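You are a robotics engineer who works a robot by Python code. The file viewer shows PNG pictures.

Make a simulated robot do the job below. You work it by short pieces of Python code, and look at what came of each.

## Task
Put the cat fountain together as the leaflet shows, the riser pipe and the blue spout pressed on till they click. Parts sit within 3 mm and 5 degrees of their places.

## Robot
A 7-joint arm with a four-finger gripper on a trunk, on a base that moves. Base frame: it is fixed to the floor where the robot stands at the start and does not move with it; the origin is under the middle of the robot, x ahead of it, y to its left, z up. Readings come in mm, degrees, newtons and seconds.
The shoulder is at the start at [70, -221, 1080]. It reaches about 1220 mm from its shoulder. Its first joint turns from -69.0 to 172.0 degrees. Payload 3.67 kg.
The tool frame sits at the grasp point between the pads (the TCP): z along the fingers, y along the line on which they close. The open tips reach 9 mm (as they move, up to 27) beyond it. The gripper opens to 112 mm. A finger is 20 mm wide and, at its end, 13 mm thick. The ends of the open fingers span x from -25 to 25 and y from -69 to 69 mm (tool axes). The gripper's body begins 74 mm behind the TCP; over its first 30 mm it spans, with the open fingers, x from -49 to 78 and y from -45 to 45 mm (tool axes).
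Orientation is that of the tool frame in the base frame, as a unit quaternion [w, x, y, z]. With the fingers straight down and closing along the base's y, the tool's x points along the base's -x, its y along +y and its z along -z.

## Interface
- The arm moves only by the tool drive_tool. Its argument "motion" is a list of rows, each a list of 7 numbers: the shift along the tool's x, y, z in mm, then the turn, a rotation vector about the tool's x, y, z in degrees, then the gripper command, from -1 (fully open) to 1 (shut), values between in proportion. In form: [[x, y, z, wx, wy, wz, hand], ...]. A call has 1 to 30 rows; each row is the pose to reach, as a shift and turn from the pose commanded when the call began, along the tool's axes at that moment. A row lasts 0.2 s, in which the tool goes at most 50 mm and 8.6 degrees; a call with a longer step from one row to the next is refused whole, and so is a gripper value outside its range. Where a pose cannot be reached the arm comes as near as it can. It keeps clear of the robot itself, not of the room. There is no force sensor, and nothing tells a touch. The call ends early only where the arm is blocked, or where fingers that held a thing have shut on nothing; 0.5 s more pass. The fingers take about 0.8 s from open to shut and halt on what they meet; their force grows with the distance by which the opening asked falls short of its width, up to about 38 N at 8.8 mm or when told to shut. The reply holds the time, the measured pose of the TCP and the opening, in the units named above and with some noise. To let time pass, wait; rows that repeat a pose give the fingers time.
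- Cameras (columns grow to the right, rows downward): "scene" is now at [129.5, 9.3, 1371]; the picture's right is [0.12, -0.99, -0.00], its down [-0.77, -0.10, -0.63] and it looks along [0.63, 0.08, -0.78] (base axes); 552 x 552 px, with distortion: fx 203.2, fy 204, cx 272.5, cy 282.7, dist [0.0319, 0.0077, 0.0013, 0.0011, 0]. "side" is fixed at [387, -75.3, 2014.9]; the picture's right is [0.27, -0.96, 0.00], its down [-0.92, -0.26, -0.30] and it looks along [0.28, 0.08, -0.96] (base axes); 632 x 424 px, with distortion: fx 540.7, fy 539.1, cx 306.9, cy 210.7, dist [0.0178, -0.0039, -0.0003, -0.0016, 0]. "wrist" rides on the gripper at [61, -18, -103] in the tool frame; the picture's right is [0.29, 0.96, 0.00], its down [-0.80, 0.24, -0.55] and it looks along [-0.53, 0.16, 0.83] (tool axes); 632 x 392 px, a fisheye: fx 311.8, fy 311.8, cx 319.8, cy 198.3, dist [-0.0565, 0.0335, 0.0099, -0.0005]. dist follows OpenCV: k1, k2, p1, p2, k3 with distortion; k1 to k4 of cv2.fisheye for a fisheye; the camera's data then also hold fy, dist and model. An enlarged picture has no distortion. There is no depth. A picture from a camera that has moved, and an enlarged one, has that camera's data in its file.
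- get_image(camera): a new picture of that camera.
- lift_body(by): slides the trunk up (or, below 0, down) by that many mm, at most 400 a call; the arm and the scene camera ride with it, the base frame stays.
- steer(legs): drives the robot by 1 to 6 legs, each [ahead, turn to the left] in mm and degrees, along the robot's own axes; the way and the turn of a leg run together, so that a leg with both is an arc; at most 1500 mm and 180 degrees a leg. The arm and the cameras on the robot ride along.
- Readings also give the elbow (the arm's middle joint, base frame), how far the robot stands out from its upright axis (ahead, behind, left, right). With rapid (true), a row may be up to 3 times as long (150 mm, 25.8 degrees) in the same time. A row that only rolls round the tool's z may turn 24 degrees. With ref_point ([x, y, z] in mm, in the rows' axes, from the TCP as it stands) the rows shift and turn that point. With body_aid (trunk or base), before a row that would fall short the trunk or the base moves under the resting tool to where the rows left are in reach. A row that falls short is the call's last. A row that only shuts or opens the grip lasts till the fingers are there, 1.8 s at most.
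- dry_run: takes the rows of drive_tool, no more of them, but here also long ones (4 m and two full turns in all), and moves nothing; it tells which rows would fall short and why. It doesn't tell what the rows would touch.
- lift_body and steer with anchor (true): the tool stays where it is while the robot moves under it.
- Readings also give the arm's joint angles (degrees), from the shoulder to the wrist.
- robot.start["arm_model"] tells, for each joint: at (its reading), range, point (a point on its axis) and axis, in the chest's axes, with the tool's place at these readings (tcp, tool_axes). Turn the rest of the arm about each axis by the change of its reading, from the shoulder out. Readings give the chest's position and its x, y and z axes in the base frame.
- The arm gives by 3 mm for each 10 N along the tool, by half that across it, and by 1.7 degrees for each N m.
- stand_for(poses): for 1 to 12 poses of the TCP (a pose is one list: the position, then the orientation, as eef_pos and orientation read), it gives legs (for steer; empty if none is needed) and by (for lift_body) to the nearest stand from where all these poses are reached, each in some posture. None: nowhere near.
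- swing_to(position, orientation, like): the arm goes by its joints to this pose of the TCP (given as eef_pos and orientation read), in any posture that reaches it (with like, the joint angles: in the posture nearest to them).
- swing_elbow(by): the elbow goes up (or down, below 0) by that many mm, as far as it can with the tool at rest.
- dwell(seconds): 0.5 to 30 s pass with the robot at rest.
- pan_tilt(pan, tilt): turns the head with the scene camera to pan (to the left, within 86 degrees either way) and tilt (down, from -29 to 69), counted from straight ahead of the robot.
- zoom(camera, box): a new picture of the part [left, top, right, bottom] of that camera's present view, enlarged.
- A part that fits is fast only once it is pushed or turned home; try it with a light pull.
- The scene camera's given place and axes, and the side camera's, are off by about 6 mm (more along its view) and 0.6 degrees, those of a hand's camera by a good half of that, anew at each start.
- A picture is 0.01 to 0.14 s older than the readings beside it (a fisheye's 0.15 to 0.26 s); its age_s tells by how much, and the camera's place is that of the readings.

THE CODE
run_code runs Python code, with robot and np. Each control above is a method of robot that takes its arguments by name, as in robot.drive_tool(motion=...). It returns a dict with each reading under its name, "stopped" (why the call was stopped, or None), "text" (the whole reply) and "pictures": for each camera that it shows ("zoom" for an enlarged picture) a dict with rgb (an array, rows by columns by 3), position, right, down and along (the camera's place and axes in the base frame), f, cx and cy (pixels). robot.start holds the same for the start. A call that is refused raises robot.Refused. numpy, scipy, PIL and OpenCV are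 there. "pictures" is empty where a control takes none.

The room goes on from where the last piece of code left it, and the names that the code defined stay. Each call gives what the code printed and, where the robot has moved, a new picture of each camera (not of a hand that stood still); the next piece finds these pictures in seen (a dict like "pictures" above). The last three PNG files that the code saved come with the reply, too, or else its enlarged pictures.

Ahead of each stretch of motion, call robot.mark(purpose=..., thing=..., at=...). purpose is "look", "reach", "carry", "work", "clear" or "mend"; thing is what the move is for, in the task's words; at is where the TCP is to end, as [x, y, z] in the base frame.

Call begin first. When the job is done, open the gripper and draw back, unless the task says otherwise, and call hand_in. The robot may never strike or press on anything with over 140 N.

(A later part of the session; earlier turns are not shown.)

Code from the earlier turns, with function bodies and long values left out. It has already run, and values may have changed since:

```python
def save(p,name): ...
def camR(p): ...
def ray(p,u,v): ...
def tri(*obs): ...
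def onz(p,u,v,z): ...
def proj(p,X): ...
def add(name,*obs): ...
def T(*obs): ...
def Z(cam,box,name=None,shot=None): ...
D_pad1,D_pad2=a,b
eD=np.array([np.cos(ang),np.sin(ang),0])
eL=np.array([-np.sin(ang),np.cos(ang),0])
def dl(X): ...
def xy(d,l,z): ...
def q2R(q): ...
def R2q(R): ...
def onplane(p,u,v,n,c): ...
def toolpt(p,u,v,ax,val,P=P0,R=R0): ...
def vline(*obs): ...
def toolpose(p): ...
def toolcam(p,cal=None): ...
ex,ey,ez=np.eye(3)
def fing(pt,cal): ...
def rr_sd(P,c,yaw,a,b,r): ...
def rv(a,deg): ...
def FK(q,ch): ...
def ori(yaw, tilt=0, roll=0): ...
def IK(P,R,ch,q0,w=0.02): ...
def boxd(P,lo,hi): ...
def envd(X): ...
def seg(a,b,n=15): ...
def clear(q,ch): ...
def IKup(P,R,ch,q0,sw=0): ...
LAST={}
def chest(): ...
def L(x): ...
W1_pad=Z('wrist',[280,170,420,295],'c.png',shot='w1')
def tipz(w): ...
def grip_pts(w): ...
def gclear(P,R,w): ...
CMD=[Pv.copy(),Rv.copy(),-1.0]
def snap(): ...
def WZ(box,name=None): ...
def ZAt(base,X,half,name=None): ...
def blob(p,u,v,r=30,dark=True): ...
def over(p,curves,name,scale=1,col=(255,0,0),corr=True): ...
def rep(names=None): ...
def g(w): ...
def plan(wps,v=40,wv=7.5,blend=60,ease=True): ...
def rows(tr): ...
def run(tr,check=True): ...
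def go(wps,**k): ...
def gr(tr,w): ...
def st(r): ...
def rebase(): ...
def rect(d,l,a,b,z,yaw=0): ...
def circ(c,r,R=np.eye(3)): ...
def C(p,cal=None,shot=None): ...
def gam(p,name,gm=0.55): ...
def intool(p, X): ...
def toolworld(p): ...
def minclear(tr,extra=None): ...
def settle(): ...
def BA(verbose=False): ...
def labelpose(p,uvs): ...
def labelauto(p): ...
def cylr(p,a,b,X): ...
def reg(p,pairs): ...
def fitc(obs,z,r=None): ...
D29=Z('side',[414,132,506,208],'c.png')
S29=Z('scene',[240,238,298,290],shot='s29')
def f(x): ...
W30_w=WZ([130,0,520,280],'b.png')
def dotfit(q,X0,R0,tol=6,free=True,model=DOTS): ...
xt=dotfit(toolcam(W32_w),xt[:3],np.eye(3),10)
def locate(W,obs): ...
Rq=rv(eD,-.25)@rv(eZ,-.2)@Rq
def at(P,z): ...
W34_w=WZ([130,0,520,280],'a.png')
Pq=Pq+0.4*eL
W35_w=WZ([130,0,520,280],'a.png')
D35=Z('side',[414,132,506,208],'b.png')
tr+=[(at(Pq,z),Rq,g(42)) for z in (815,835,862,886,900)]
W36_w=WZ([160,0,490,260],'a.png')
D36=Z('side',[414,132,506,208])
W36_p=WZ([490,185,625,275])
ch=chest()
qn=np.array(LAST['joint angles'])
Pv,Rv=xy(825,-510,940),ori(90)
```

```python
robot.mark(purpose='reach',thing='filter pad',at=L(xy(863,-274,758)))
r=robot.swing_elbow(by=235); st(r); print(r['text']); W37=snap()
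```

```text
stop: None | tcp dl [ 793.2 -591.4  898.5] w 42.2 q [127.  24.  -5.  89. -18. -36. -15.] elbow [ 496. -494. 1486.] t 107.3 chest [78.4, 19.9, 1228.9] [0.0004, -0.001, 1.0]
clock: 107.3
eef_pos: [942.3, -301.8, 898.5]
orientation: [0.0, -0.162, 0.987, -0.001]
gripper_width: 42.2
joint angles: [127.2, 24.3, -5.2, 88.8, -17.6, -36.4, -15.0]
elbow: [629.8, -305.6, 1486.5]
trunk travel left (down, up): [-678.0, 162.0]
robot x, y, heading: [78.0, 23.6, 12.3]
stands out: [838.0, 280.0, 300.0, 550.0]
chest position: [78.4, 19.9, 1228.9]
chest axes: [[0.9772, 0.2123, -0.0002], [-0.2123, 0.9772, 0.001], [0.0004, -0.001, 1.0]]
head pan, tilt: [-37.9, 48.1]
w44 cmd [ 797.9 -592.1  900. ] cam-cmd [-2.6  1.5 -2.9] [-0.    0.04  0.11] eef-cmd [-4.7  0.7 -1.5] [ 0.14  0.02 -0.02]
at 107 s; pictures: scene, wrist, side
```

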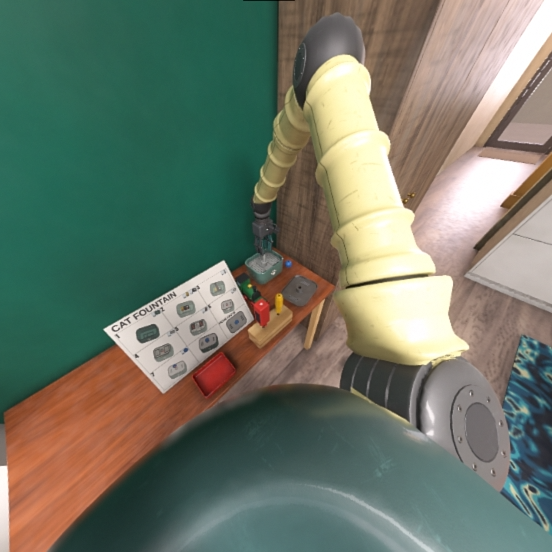

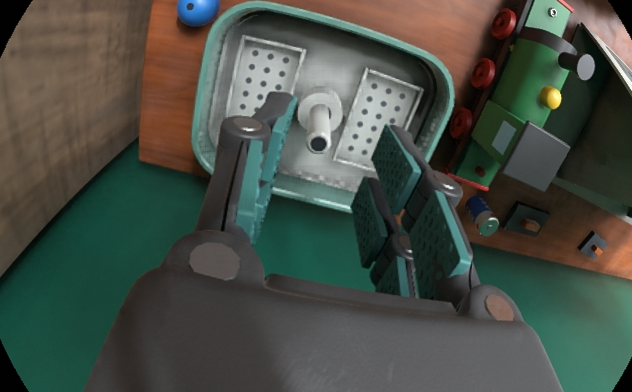

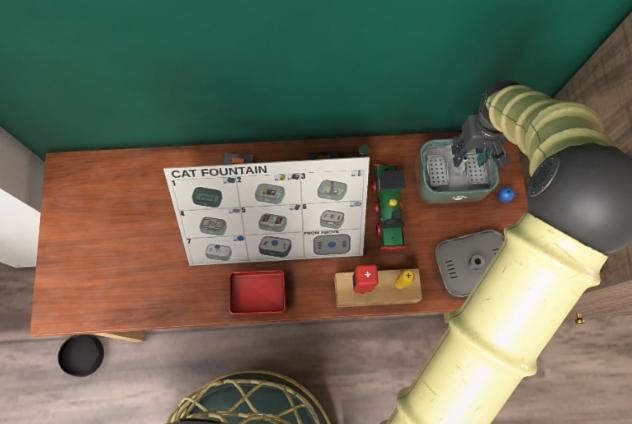

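```python
rebase()
Rg=ori(91.5); Pg=xy(863,-273.8,758)
tr=plan([(xy(835,-490,905),ori(102),30),(xy(850,-400,905),Rg,26),(xy(856,-280,890),Rg),(at(Pg,840)-2*eD,Rg),(at(Pg,802)-1*eD,Rg)],v=34,wv=8.3,blend=40); tr+=[(at(Pg,799)-1*eD,Rg,g(26))]
print(len(tr),minclear(tr))
r=run(tr); W38=settle(); print(clear(np.array(LAST['joint angles']),chest())); W38_z=WZ([245,50,425,230]); gam(W38_z,'a.png',.6); S38=Z('scene',[150,160,300,310],'b.png',shot='s38')
```

```text
21 {'wall': 22, 'cab': 174, 'leaf': 43, 'drv': 205, 'w_wall': 23, 'w_cab': 178, 'w_leaf': 62, 'w_drv': 277}
stop: None | tcp dl [ 863.8 -274.6  800.2] w 25.5 q [116. -12.  -8.  88.  26. -30.  66.] elbow [ 608. -184. 1418.] t 112.6 chest [77.0, 21.3, 1229.1] [0.0002, -0.0003, 1.0]
stop: None | tcp dl [ 864.  -274.5  800.1] w 25.5 q [116. -12.  -8.  88.  26. -30.  66.] elbow [ 608. -184. 1418.] t 113.1 chest [77.0, 21.5, 1229.1] [0.0003, -0.0002, 1.0]
w45 cmd [ 862.  -273.8  799. ] cam-cmd [ 1.9 -1.1  1.2] [-0.1  -0.06  0.05] eef-cmd [ 2.  -0.7  1.1] [0.   0.   0.07]
{'wall': (12, 'fore'), 'cab': (478, 'fore'), 'leaf': (51, 'fore'), 'drv': (252, 'fore')}
at 113 s; pictures: scene, wrist, side, a.png, b.png
```

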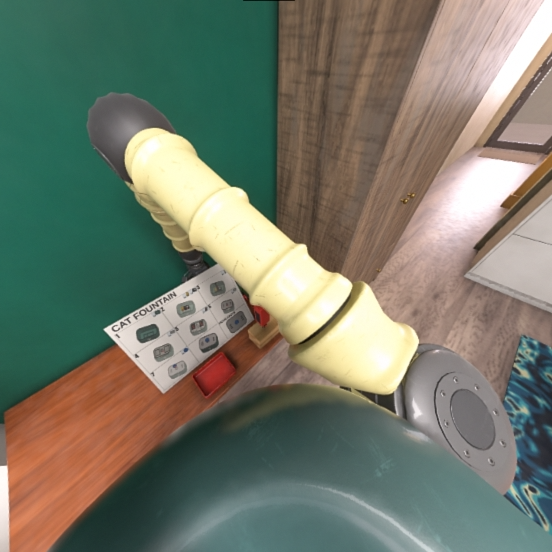

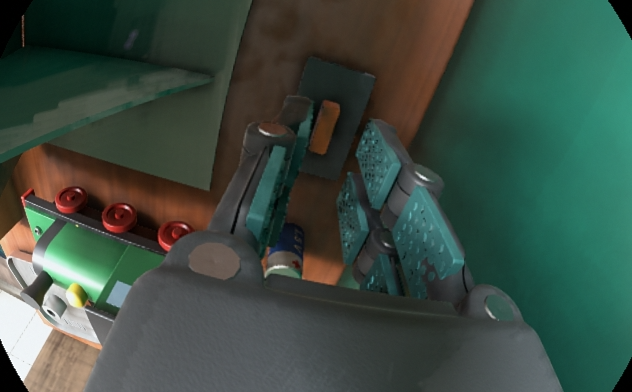

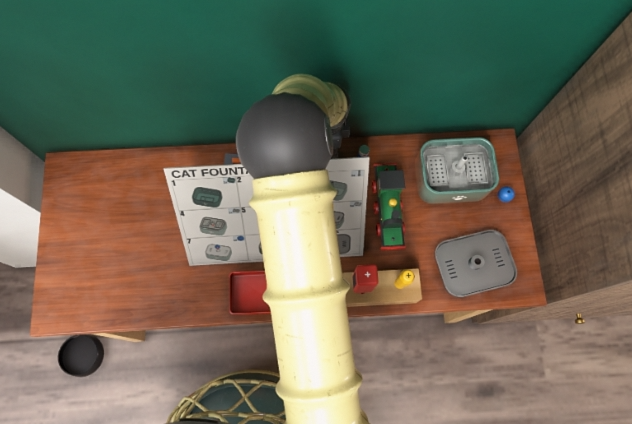

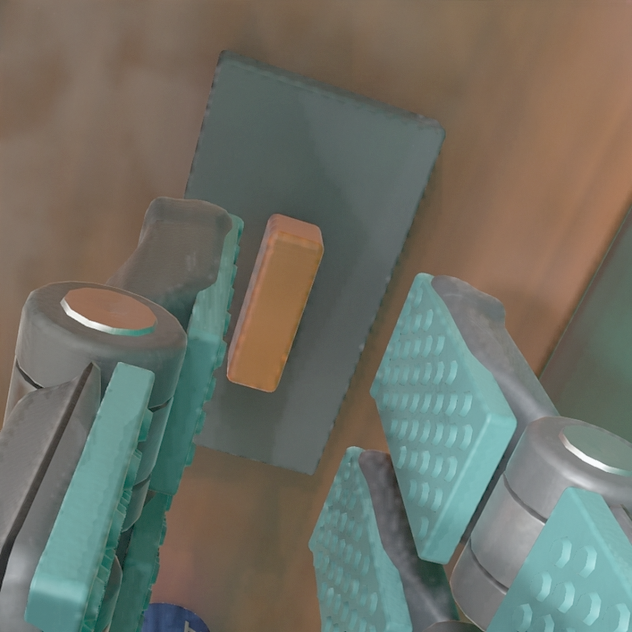

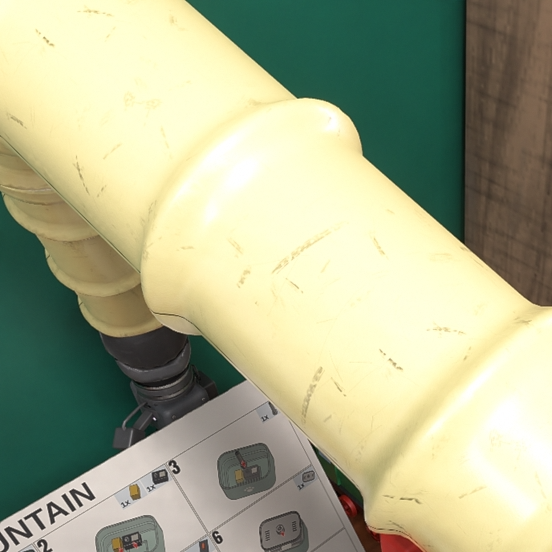

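```python
def TT(n,*o):
    X,e=T(*o); print(n,np.round(dl(X),1),e); return X
TT('BL',(W38_z,445,130),(D_pad2,72,152),(W36_p,159,309)); TT('BR',(W38_z,314,475),(D_pad2,298,137),(W36_p,46,283)); TT('FL',(W38_z,218,62),(W36_p,211,252),(W1_pad,461,362))
TT('tBL',(W38_z,324,251),(D_pad2,145,176),(W36_p,161,296)); TT('tBR',(W38_z,274,394),(D_pad2,237,170),(W36_p,113,284))
Pw,Rw=toolworld(W38); tc=toolcam(W38_z)
c=np.array([onplane(tc,*uv,ez,Pw[2]-727) for uv in [(445,130),(314,475),(218,62)]]); print(c,(c[1]+c[2])/2,np.degrees(np.arctan2(c[0,1]-c[1,1],c[0,0]-c[1,0])),np.degrees(np.arctan2(-(c[0,0]-c[2,0]),c[0,1]-c[2,1])))
t=np.array([onplane(tc,*uv,ez,Pw[2]-739) for uv in [(324,251),(274,394),(227,380),(276,234)]]); print(t,t.mean(0))
print('tab base',Pw[2]-onplane(tc,270,212,ex,t[3,0])[2],'pad base',Pw[2]-onplane(tc,223,49,ex,c[2,0])[2])
q=toolcam(W30_w)
for uv in [(153,222),(275,261),(144,404),(407,303),(502,334)]: print('pocket',onplane(q,*uv,ez,33)-[-.41,.24,0])
```

```text
BL [ 882.5 -236.6  728.7] [0.38, 0.43, 0.19]
BR [ 884.5 -310.   728.5] [0.44, 0.92, 0.48]
FL [ 841.4 -239.2  727.5] [0.19, 0.59, 0.68]
tBL [ 867.7 -259.5  741.3] [0.68, 0.83, 0.29]
tBR [ 868.5 -288.9  740.6] [0.36, 0.56, 0.34]
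[[ 37.29  19.88  73.23]
 [-36.5   20.38  73.23]
 [ 36.14 -21.52  73.23]] [-0.18 -0.57 73.23] -0.3921092251450252 -1.582101915987365
[[ 14.02   4.55  61.23]
 [-15.08   4.39  61.23]
 [-14.89  -5.09  61.23]
 [ 14.41  -4.47  61.23]] [-0.38 -0.15 61.23]
tab base 726.2111218495126 pad base 710.0499131458458
pocket [ 37.3  -69.64  33.  ]
pocket [ 37.51 -25.89  33.  ]
pocket [-39.49 -69.03  33.  ]
pocket [37.84 27.3  33.  ]
pocket [37.82 70.21 33.  ]
at 113 s; pictures: none, as the robot has not moved
```

```python
CMD[0]=Pw.copy(); Pg=at(Pw+Rw@np.array([0.1,-.4,0]),758); Rg=ori(91.9)
tr=plan([(Pg,Rg)],v=15); tr+=[tr[-1]]
r=run(tr); W39=snap(); W39_z=WZ([245,50,425,230]); gam(W39_z,'a.png',.6); print(clear(np.array(LAST['joint angles']),chest()))
r=run(gr(gr([],0),0)); W39=snap(); W39_z=WZ([245,50,425,230]); gam(W39_z,'b.png',.6)
robot.mark(purpose='carry',thing='filter pad',at=L(xy(798.7,-640,808)))
r=run([(Pg+[0,0,z],Rg,1.0) for z in (4,12,22,28)]); W40=snap(); W40_z=WZ([245,50,425,230]); gam(W40_z,'c.png',.6);
```

```text
stop: None | tcp dl [ 866.5 -275.8  757.1] w 25.5 q [112. -12.  -8.  86.  26. -29.  66.] elbow [ 620. -193. 1380.] t 114.5 chest [77.1, 21.5, 1229.1] [0.0003, -0.0002, 1.0]
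w46 cmd [ 863.5 -274.8  758. ] cam-cmd [ 2.3 -0.7 -0.7] [-0.01  0.05  0.12] eef-cmd [ 3.  -1.  -0.9] [0.12 0.23 0.18]
{'wall': (11, 'fore'), 'cab': (478, 'fore'), 'leaf': (31, 'fore'), 'drv': (235, 'fore')}
stop: None | tcp dl [ 866.6 -276.1  756.8] w 9.9 q [112. -12.  -8.  86.  26. -29.  66.] elbow [ 620. -193. 1380.] t 115.5 chest [77.1, 21.5, 1229.1] [0.0003, -0.0002, 1.0]
w47 cmd [ 863.5 -274.8  758. ] cam-cmd [ 2.4 -0.9 -0.9] [0.02 0.06 0.12] eef-cmd [ 3.1 -1.3 -1.2] [0.12 0.23 0.18]
stop: None | tcp dl [ 864.8 -276.4  786.5] w 9.9 q [114. -12.  -8.  87.  26. -30.  66.] elbow [ 613. -192. 1408.] t 116.7 chest [77.0, 21.5, 1229.1] [0.0002, -0.0001, 1.0]
w48 cmd [ 863.5 -274.8  786. ] cam-cmd [ 2.4 -0.7  0.2] [0.03 0.07 0.14] eef-cmd [ 1.3 -1.6  0.5] [0.12 0.23 0.18]
at 117 s; pictures: scene, wrist, side, a.png, b.png, c.png
```

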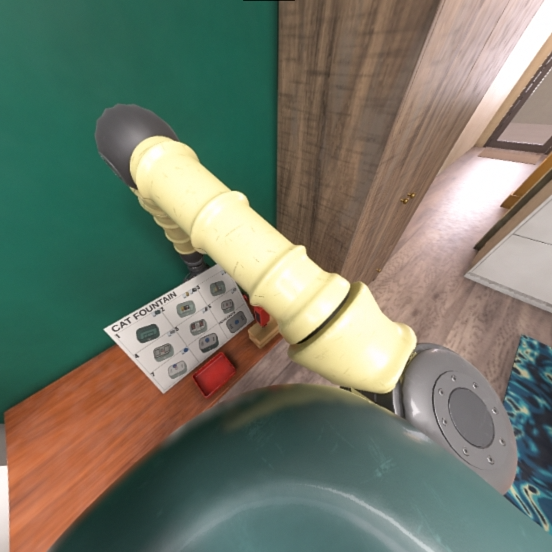

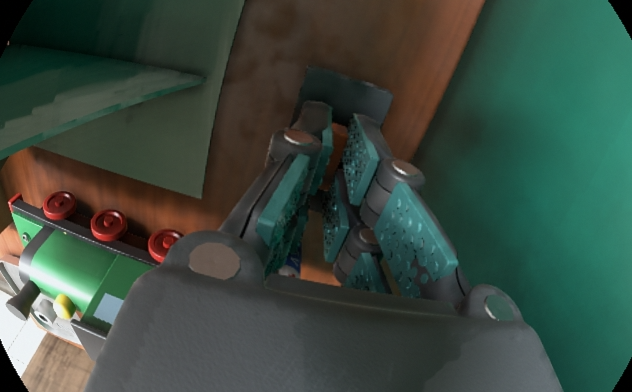

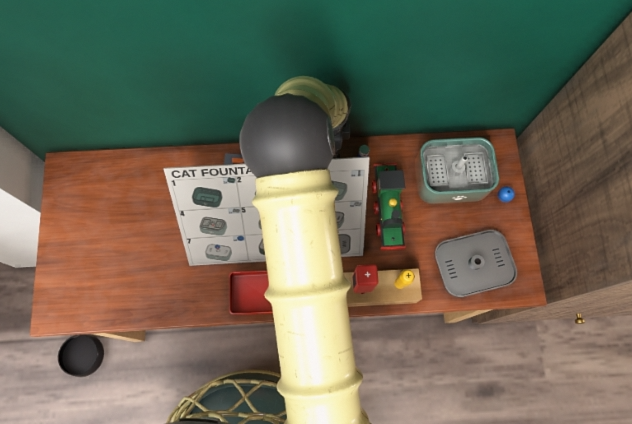

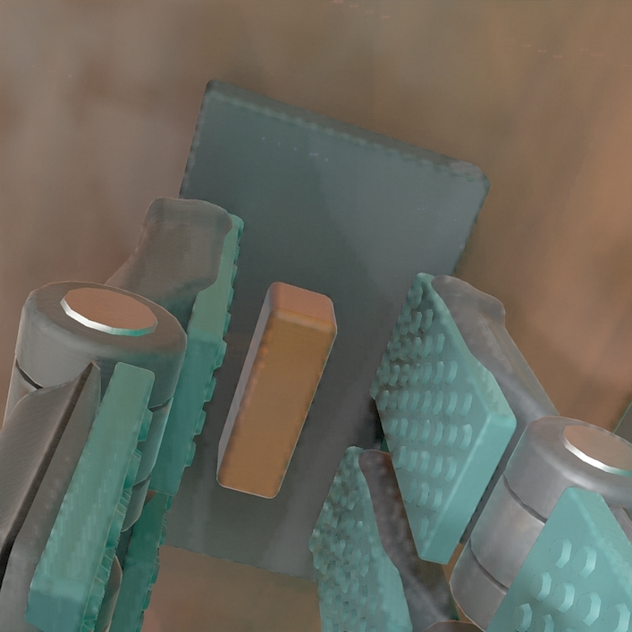

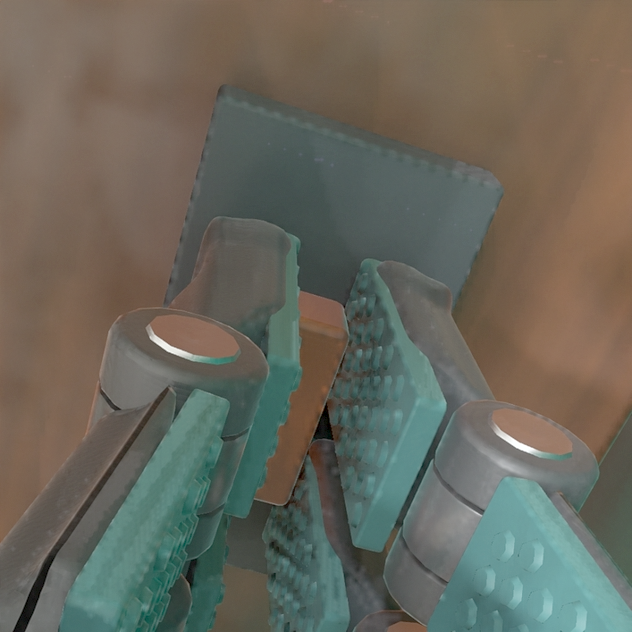

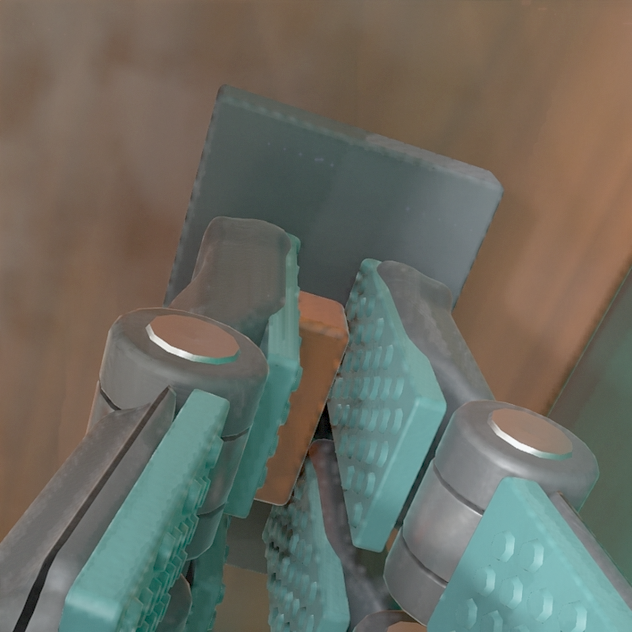

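```python
tc=toolcam(W40_z); c=np.array([onplane(tc,*uv,ez,36) for uv in [(221,82),(494,173)]]); print(c,onplane(tc,505,191,ez,29),onplane(tc,166,300,ez,34),onplane(tc,456,300,ez,29))
CMD[0]=CMD[0]+1.5*eD-0.7*eL
Rp=ori(180); off=np.array([c[:,0].mean()-36.5,c[:,1].mean(),0]); print(off); Pp=xy(798.8,-592.8-47.3,817)-Rp@off
padpts=np.array([[a*37,b*21,36] for a in (-1,1) for b in (-1,1)])
tr=plan([(xy(860,-276,850),Rg),(xy(854,-290,912),Rg),(xy(848,-420,918),ori(92)),(xy(815,-610,922),ori(165)),(at(Pp,890),Rp),(Pp+[0,0,3],Rp)],v=34,wv=8.3,blend=30); tr+=[(Pp,Rp,1.0)]
print(len(tr),minclear(tr,padpts)); print([np.round(dl(t[0])).tolist() for t in tr[-9:]])
r=run(tr); W41=settle(); W41_z=WZ([265,40,425,200]); gam(W41_z,'a.png',.7); W41_w=WZ([240,0,560,260],'b.png'); D41=Z('side',[430,135,506,195],'c.png')
```

```text
[[ 39.09 -20.49  36.  ]
 [ 38.94  20.34  36.  ]] [38.28 20.75 29.  ] [  7.55 -20.31  34.  ] [21.88 20.5  29.  ]
[ 2.52 -0.08  0.  ]
23 {'wall': 20, 'cab': 123, 'leaf': 43, 'drv': 222, 'w_wall': 21, 'w_cab': 123, 'w_leaf': 65, 'w_drv': 279}
[[823.0, -563.0, 921.0], [820.0, -583.0, 921.0], [816.0, -602.0, 919.0], [810.0, -621.0, 909.0], [804.0, -635.0, 890.0], [801.0, -640.0, 859.0], [801.0, -640.0, 833.0], [801.0, -640.0, 820.0], [801.0, -640.0, 817.0]]
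stop: None | tcp dl [ 801.1 -641.1  818.3] w 9.9 q [118.  28.  -4.  80. -17. -35. -19.] elbow [ 516. -528. 1411.] t 121.7 chest [77.4, 20.9, 1229.2] [0.0005, -0.0006, 1.0]
stop: None | tcp dl [ 800.7 -640.8  818.4] w 9.9 q [118.  28.  -3.  80. -17. -35. -20.] elbow [ 516. -528. 1412.] t 122.2 chest [77.3, 20.8, 1229.1] [0.0005, -0.0007, 1.0]
w49 cmd [ 801.3 -640.   817. ] cam-cmd [-1.3  0.   0.8] [ 0.09 -0.08  0.14] eef-cmd [-0.6 -0.8  1.4] [0.   0.   0.16]
at 122 s; pictures: scene, wrist, side, a.png, b.png, c.png
```

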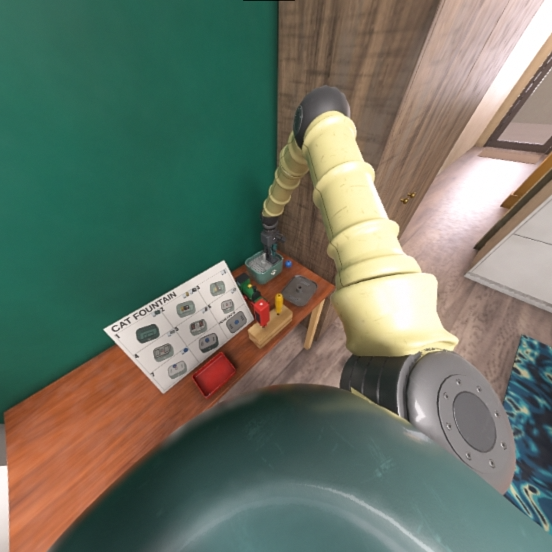

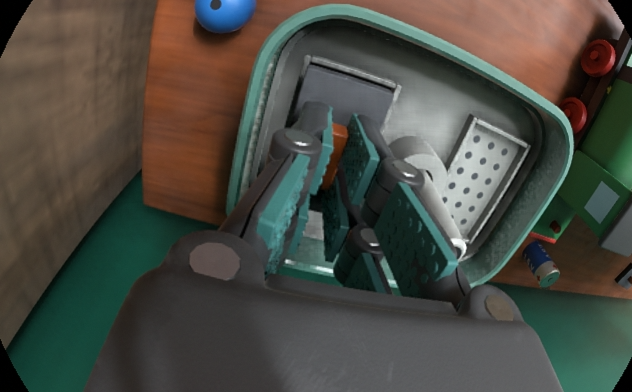

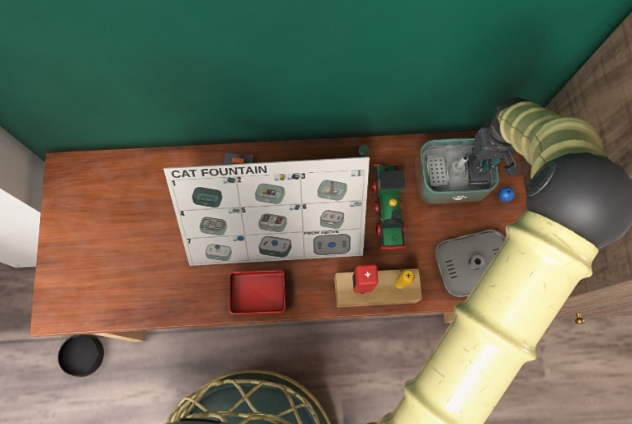

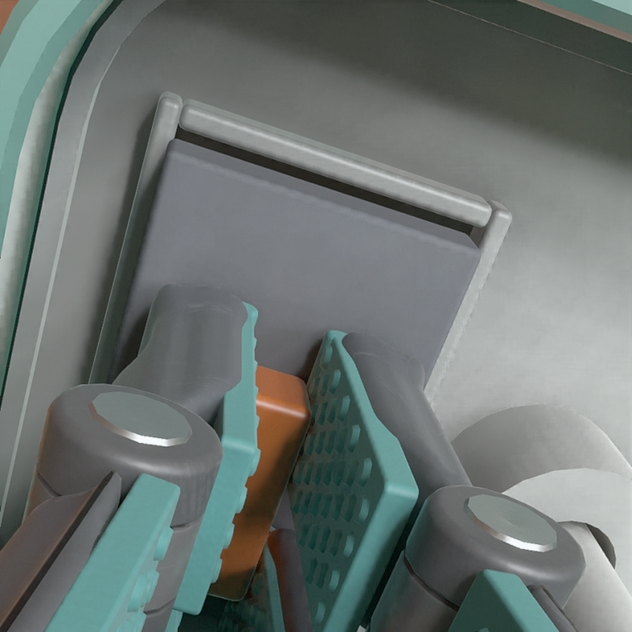

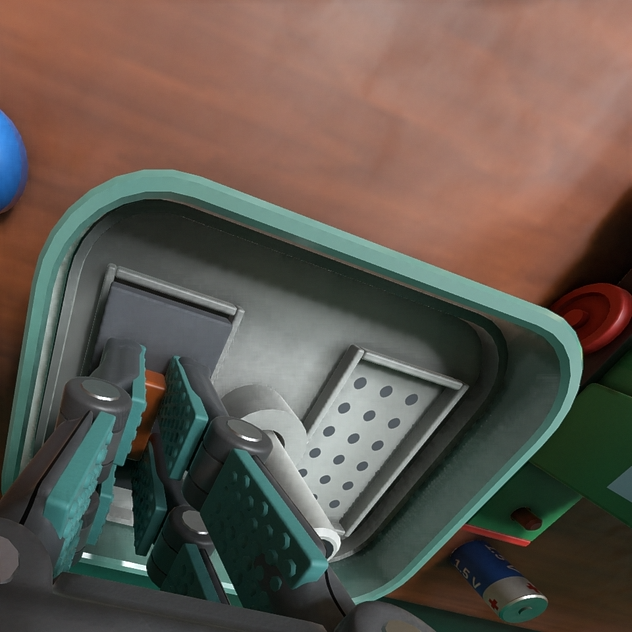

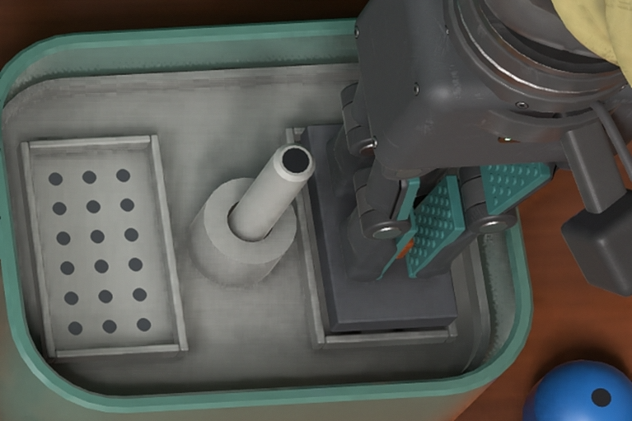

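```python
x=dotfit(toolcam(W41_w),np.array([1.5,47.5,46.8]),np.eye(3),8,free=False); print(x)
tc=toolcam(W41_z)
for z in (x[2]-6,x[2]-4.5): print(z,'junction',onplane(tc,181,118,ez,z),onplane(tc,491,216,ez,z),'inner',onplane(tc,330,175,ez,z+.5))
print('pad',onplane(tc,171,137,ez,35.7),onplane(tc,470,233,ez,35.7),onplane(tc,481,251,ez,29))
q=toolcam(W30_w); print([onplane(q,*uv,ez,31.8)-[-.41,.24,0] for uv in [(153,219),(277,258),(143,408)]])
```

```text
dots 16 rms 0.27
[ 2.08 48.41 46.7  -0.   -0.    0.02]
40.70276264628019 junction [ 40.79 -19.78  40.7 ] [41.38 23.24 40.7 ] inner [39.86  0.88 41.2 ]
42.20276264628019 junction [ 40.58 -19.76  42.2 ] [41.17 23.69 42.2 ] inner [39.64  1.11 42.7 ]
pad [ 39.06 -20.45  35.7 ] [39.33 20.01 35.7 ] [38.77 20.29 29.  ]
[array([ 38.43, -69.29,  31.8 ]), array([ 38.91, -25.41,  31.8 ]), array([-40.97, -68.97,  31.8 ])]
at 122 s; pictures: none, as the robot has not moved
```

```python
Pq=Pp+0.8*eD+1.7*eL
r=run([(Pq-[0,0,z],Rp,1.0) for z in (.7,2,4,6.5,9,11,11.7)]); W42=snap(); W42_z=WZ([265,40,425,200]); gam(W42_z,'a.png',.7); W42_w=WZ([240,0,560,260]); print(dotfit(toolcam(W42_w),np.array([2.5,47,36.5]),np.eye(3),10,free=False)); D42=Z('side',[430,135,506,195],'c.png')
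```

```text
stop: None | tcp dl [ 801.7 -638.9  811.2] w 9.9 q [117.  28.  -3.  80. -17. -35. -20.] elbow [ 521. -523. 1403.] t 123.8 chest [78.0, 21.7, 1228.9] [-0.0008, -0.0003, 1.0]
w50 cmd [ 802.1 -638.3  805.3] cam-cmd [-0.8 -2.   5.3] [-0.34  0.09  0.19] eef-cmd [-0.4 -0.5  5.9] [-0.23  0.04  0.16]
dots 15 rms 0.07
[ 2.42 46.9  39.4  -0.   -0.   -0.32]
at 124 s; pictures: scene, wrist, side, a.png, c.png
```

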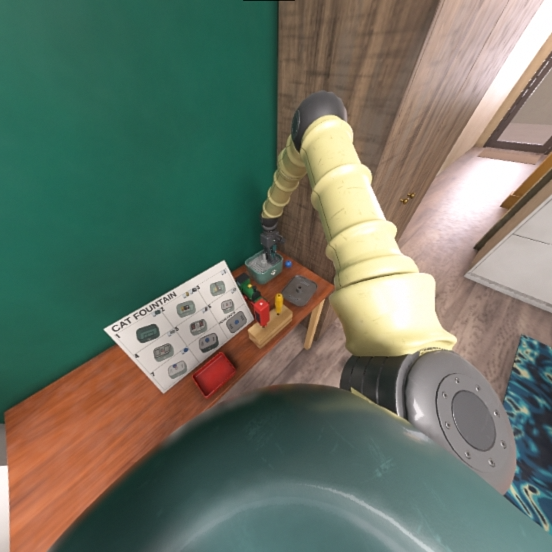

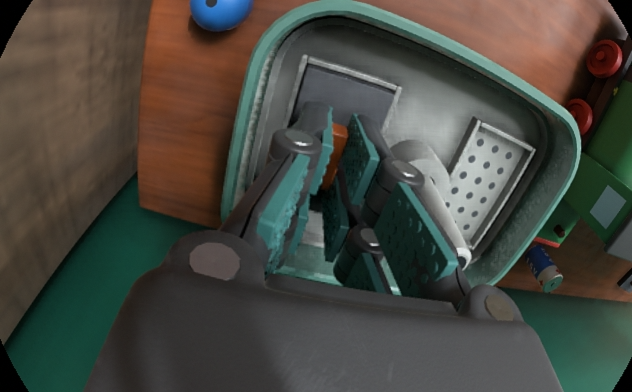

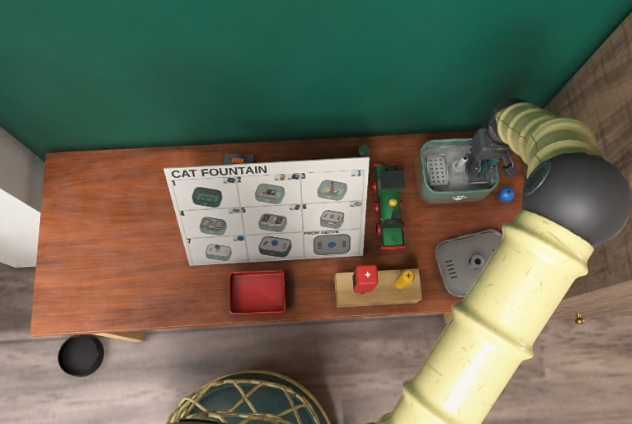

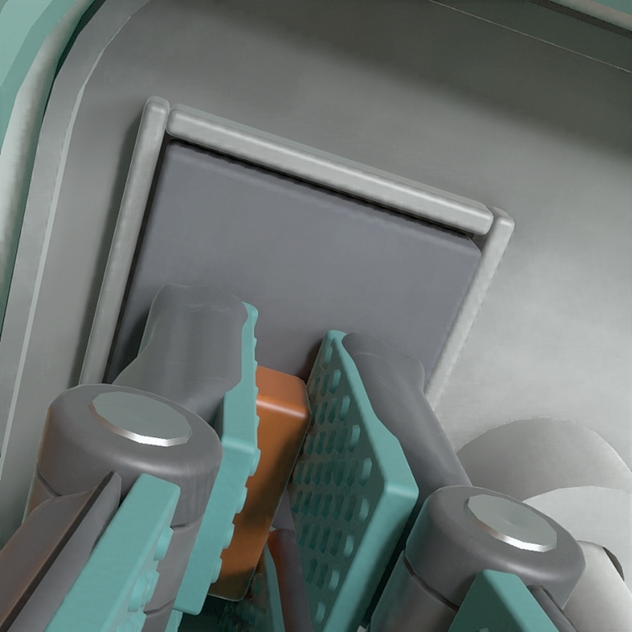

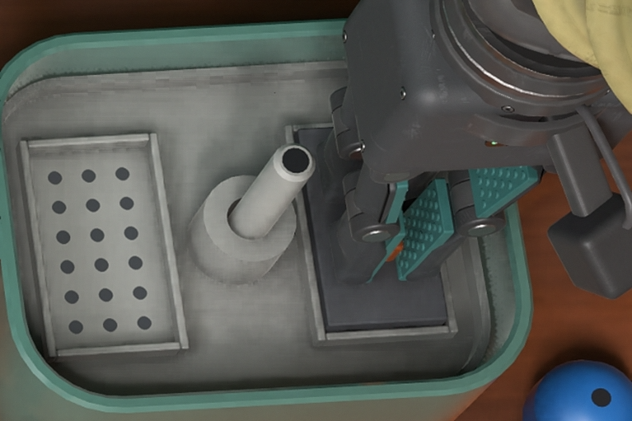

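```python
D42z=Z('side',[458,148,492,190]); gam(D42z,'a.png',.6); S42=Z('scene',[252,248,282,278],shot='s42'); gam(S42,'b.png',.6); W42y=WZ([360,65,420,125]); gam(W42y,'c.png',.7)
TT('padFL',(W42_z,481,251),(D42,328,325)); TT('ribFL',(W42_z,491,225),(D42,325,336)); TT('ribFR',(W42_z,167,122),(D42,449,329));
```

```text
padFL [ 763.4 -619.2  778.2] [0.4, 0.4]
ribFL [ 760.5 -618.5  775.4] [0.36, 0.36]
ribFR [ 760.9 -662.   775.1] [0.12, 0.12]
at 124 s; pictures: a.png, b.png, c.png
```

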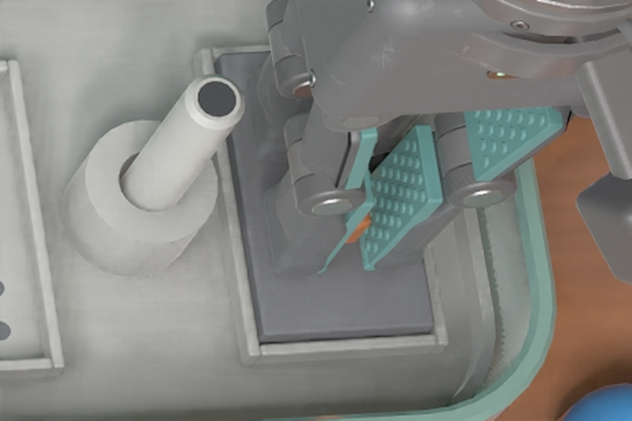

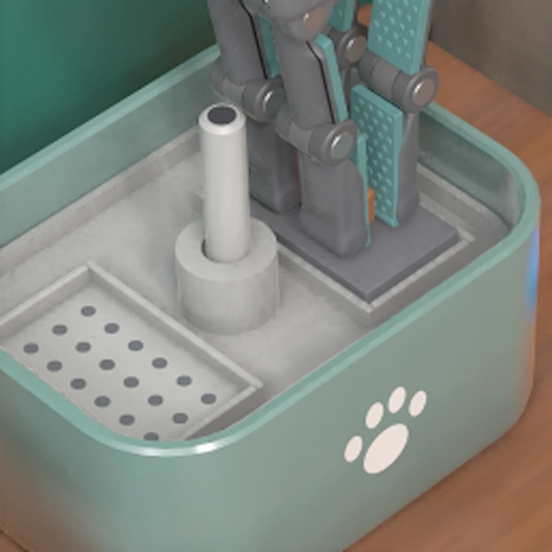

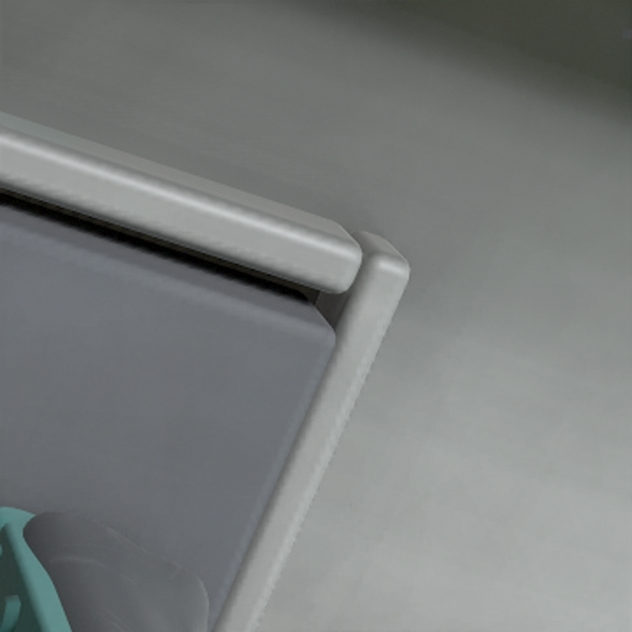

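```python
robot.mark(purpose='clear',thing='filter pad',at=L(at(Pq,900)))
r=run(gr([(at(Pq,809.8),Rp,1.0)],20))
Rg=ori(82.1); Pg=xy(868.3,-55.6,758)
robot.mark(purpose='reach',thing='second filter pad',at=L(Pg))
tr=plan([(at(Pq,840),Rp),(at(Pq,905),Rp),(xy(835,-490,915),ori(102),24),(xy(848,-400,915),ori(90)),(xy(850,-75,905),ori(88)),(at(Pg,850)-8*eD,Rg)],v=36,wv=8.3,blend=30)
print(len(tr),minclear(tr)); print([np.round(dl(t[0])).tolist() for t in tr[:7]])
r=run(tr); W43=settle(); print(clear(np.array(LAST['joint angles']),chest())); W43_z=WZ([265,40,425,200]); gam(W43_z,'a.png',.6); D43=Z('side',[414,132,506,208],'b.png')
q,e=IK(Pg,Rg,chest(),np.array(LAST['joint angles'])); print(np.round(q),e,clear(q,chest()))
```

```text
stop: None | tcp dl [ 802.7 -638.3  810.3] w 19.9 q [117.  28.  -3.  80. -17. -35. -20.] elbow [ 516. -525. 1403.] t 124.5 chest [78.6, 21.7, 1229.3] [0.0001, -0.0004, 1.0]
27 {'wall': 19, 'cab': 125, 'leaf': 42, 'drv': 218, 'w_wall': 25, 'w_cab': 125, 'w_leaf': 86, 'w_drv': 294}
[[802.0, -638.0, 827.0], [802.0, -638.0, 862.0], [803.0, -633.0, 896.0], [806.0, -622.0, 904.0], [809.0, -609.0, 907.0], [812.0, -594.0, 908.0], [815.0, -578.0, 909.0]]
stop: None | tcp dl [860.9 -56.2 849.9] w 23.4 q [121. -16.  12.  87.  -5. -33. 115.] elbow [ 585. -139. 1458.] t 130.4 chest [78.2, 20.2, 1229.7] [0.0003, -0.0003, 1.0]
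stop: None | tcp dl [860.8 -56.3 850. ] w 23.4 q [121. -16.  12.  88.  -5. -33. 115.] elbow [ 585. -139. 1458.] t 130.9 chest [78.1, 20.4, 1229.6] [0.0002, -0.0001, 1.0]
w51 cmd [860.3 -55.6 850. ] cam-cmd [-0.2 -0.1  0. ] [-0.11  0.1   0.09] eef-cmd [ 0.5 -0.7  0. ] [-0.06  0.1  -0.02]
{'wall': (15, 'fore'), 'cab': (568, 'up'), 'leaf': (49, 'wrist'), 'drv': (343, 'fore')}
[112. -17.  10.  82.  -5. -29. 115.] 0.0008229224787947928 {'wall': (7, 'fore'), 'cab': (568, 'up'), 'leaf': (33, 'fore'), 'drv': (307, 'fore')}
at 131 s; pictures: scene, wrist, side, a.png, b.png
```

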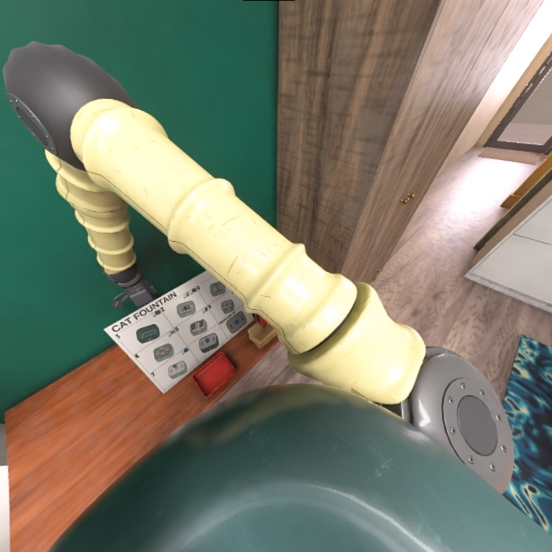

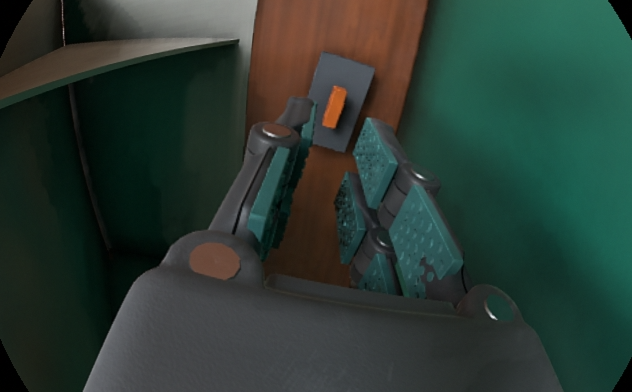

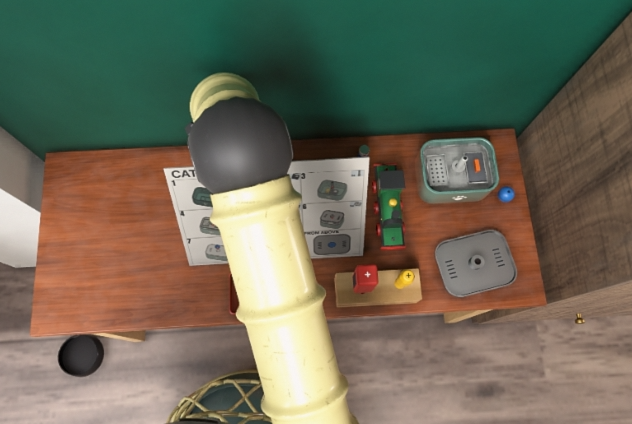

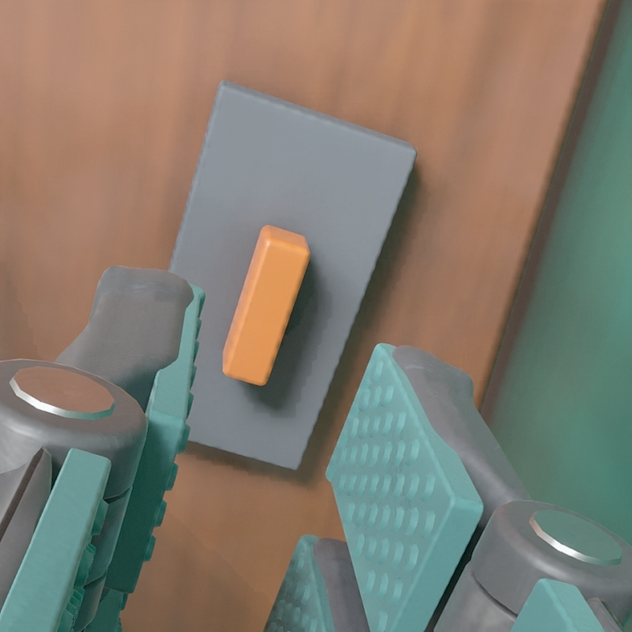

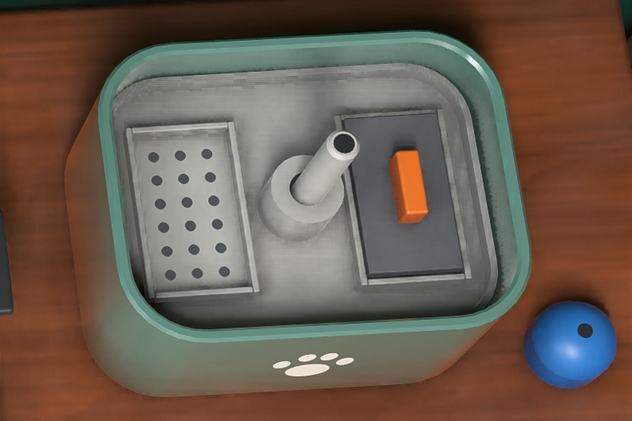

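```python
print('table back',dl(onz(C(W43_z),603,2,719)),dl(onz(C(W43_z),480,405,719)))
TT('BL',(W43_z,417,153),(D_pad1,138,159)); TT('BR',(W43_z,297,471),(D_pad1,481,185)); TT('tBL',(W43_z,311,254),(D_pad1,224,213))
Pw,Rw=toolworld(W43); tc=toolcam(W43_z)
c=np.array([onplane(tc,*uv,ez,Pw[2]-727.5) for uv in [(417,153),(297,471),(219,85)]]); a_=np.degrees(np.arctan2(c[0,1]-c[1,1],c[0,0]-c[1,0])); print(c,(c[1]+c[2])/2,a_)
t=np.array([onplane(tc,*uv,ez,Pw[2]-740) for uv in [(311,254),(264,387),(221,375),(267,238)]]); print(t.mean(0))
CMD[0]=Pw.copy(); Pg=at(Pw+Rw@((c[1]+c[2])/2+t.mean(0))/2,758); Rg=ori(82.1-a_); print(dl(Pg),gclear(Pg,Rg,24))
tr=plan([(at(Pg,795)-2*eD,Rg),(at(Pg,775)-1*eD,Rg),(Pg-1*eD,Rg)],v=20,blend=10); tr+=[tr[-1]]
r=run(tr); W44=snap(); W44_z=WZ([245,50,425,230]); gam(W44_z,'a.png',.6); print(clear(np.array(LAST['joint angles']),chest()))
```

```text
table back [923.44   7.81 719.  ] [924.36 -75.8  719.  ]
BL [892.1 -22.3 731.3] [0.44, 0.44]
BR [882.8 -94.8 729.2] [0.4, 0.4]
tBL [873.8 -41.9 743. ] [0.56, 0.56]
[[ 37.01  28.57 122.5 ]
 [-36.24  28.77 122.5 ]
 [ 37.14 -13.24 122.5 ]] [  0.45   7.76 122.5 ] -0.15412143736913017
[  0.31   7.99 110.  ]
[867.75 -56.6  758.  ] {'wall': 12, 'cab': 703, 'leaf': 97, 'drv': 341}
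stop: None | tcp dl [867.7 -56.7 758.8] w 23.4 q [112. -17.   9.  82.  -4. -29. 114.] elbow [ 614. -129. 1381.] t 132.4 chest [78.1, 20.7, 1229.6] [0.0002, 0.0001, 1.0]
w52 cmd [866.7 -56.6 758. ] cam-cmd [ 1.  -2.   1.2] [-0.09  0.18 -0.18] eef-cmd [ 1.  -0.1  0.8] [ 0.04  0.16 -0.08]
{'wall': (7, 'fore'), 'cab': (569, 'up'), 'leaf': (32, 'fore'), 'drv': (307, 'fore')}
at 132 s; pictures: scene, wrist, side, a.png
```

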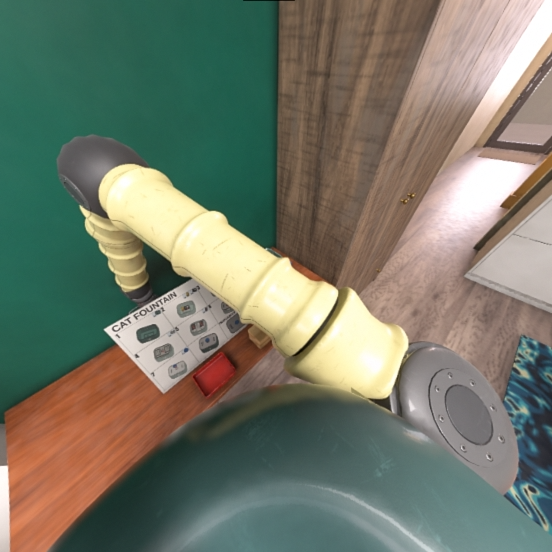

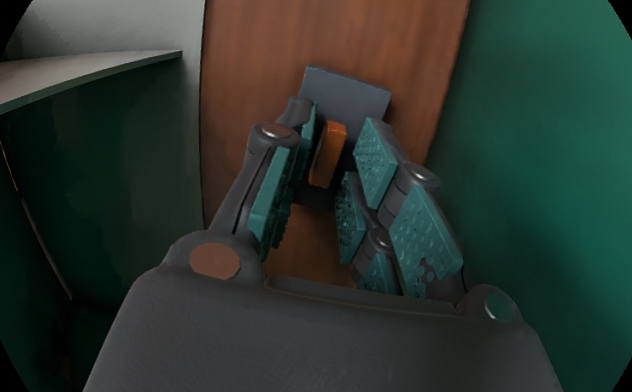

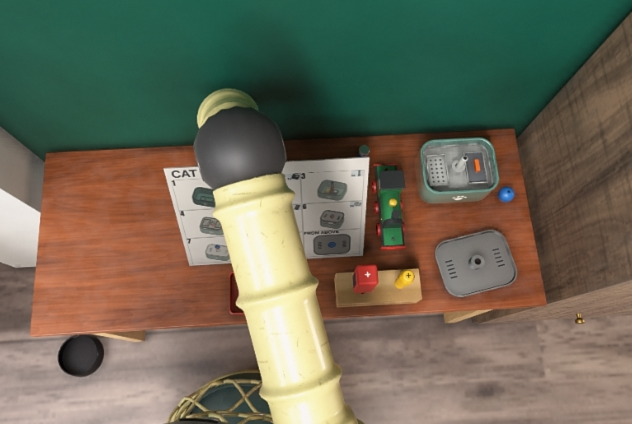

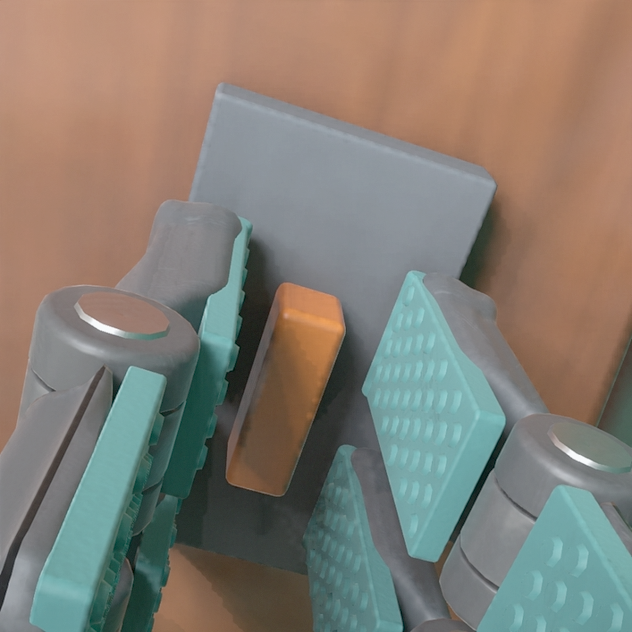

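```python
P_=CMD[0]-[0,0,1.2]
r=run(gr(gr([(P_,Rg,CMD[2])],0),0)); W45=snap(); W45_z=WZ([245,50,425,230])
assert 8<LAST['gripper_width']<12
robot.mark(purpose='carry',thing='second filter pad',at=L(xy(800.5,-545.3,811)))
CMD[0]=CMD[0]+0.5*eD-0.7*eL+[0,0,1]; P_=CMD[0]
Pp=xy(798.8+2.0,-592.6+47.3,821)
tr=plan([(at(P_,800)-4*eD,Rg),(xy(852,-70,900),ori(88)),(xy(848,-420,912),ori(92)),(xy(812,-535,915),ori(160)),(at(Pp,885),Rp),(Pp+[0,0,3],Rp)],v=36,wv=8.4,blend=30); tr=[(P_+[0,0,5],Rg,1.0)]+tr+[(Pp,Rp,1.0)]
print(len(tr),minclear(tr,padpts)); print([np.round(dl(t[0])).tolist() for t in tr[-9:]])
r=run(tr); W46=settle(); W46_z=WZ([265,40,425,200]); gam(W46_z,'a.png',.7); W46_w=WZ([120,0,440,260],'b.png'); D46=Z('side',[415,135,491,195],'c.png')
```

```text
stop: None | tcp dl [869.4 -57.6 756.1] w 9.7 q [112. -17.   9.  82.  -4. -29. 114.] elbow [ 613. -126. 1379.] t 133.3 chest [78.1, 20.5, 1229.6] [0.0002, 0.0, 1.0]
w53 cmd [866.7 -56.6 756.8] cam-cmd [-0.2 -0.6  0.7] [-0.08  0.23 -0.24] eef-cmd [ 2.7 -1.  -0.7] [ 0.04  0.16 -0.08]
29 {'wall': 13, 'cab': 217, 'leaf': 41, 'drv': 201, 'w_wall': 18, 'w_cab': 218, 'w_leaf': 60, 'w_drv': 245}
[[822.0, -504.0, 914.0], [817.0, -517.0, 914.0], [814.0, -527.0, 912.0], [808.0, -538.0, 905.0], [804.0, -542.0, 892.0], [801.0, -545.0, 867.0], [801.0, -545.0, 838.0], [801.0, -545.0, 824.0], [801.0, -545.0, 821.0]]
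stop: None | tcp dl [ 798.9 -544.   822.3] w 9.7 q [118.  36.  14.  89. -51. -39.  11.] elbow [ 479. -576. 1400.] t 139.7 chest [78.5, 21.3, 1228.4] [0.0005, -0.0006, 1.0]
stop: None | tcp dl [ 799.3 -544.5  821.8] w 9.7 q [118.  36.  14.  89. -51. -39.  11.] elbow [ 477. -576. 1402.] t 140.2 chest [78.5, 21.4, 1228.4] [0.0005, -0.0005, 1.0]
w54 cmd [ 800.8 -545.3  821. ] cam-cmd [-1.1  0.8  1.2] [ 0.08  0.02 -0.  ] eef-cmd [-1.5  0.8  0.8] [ 0.04  0.23 -0.06]
at 140 s; pictures: scene, wrist, side, a.png, b.png, c.png
```

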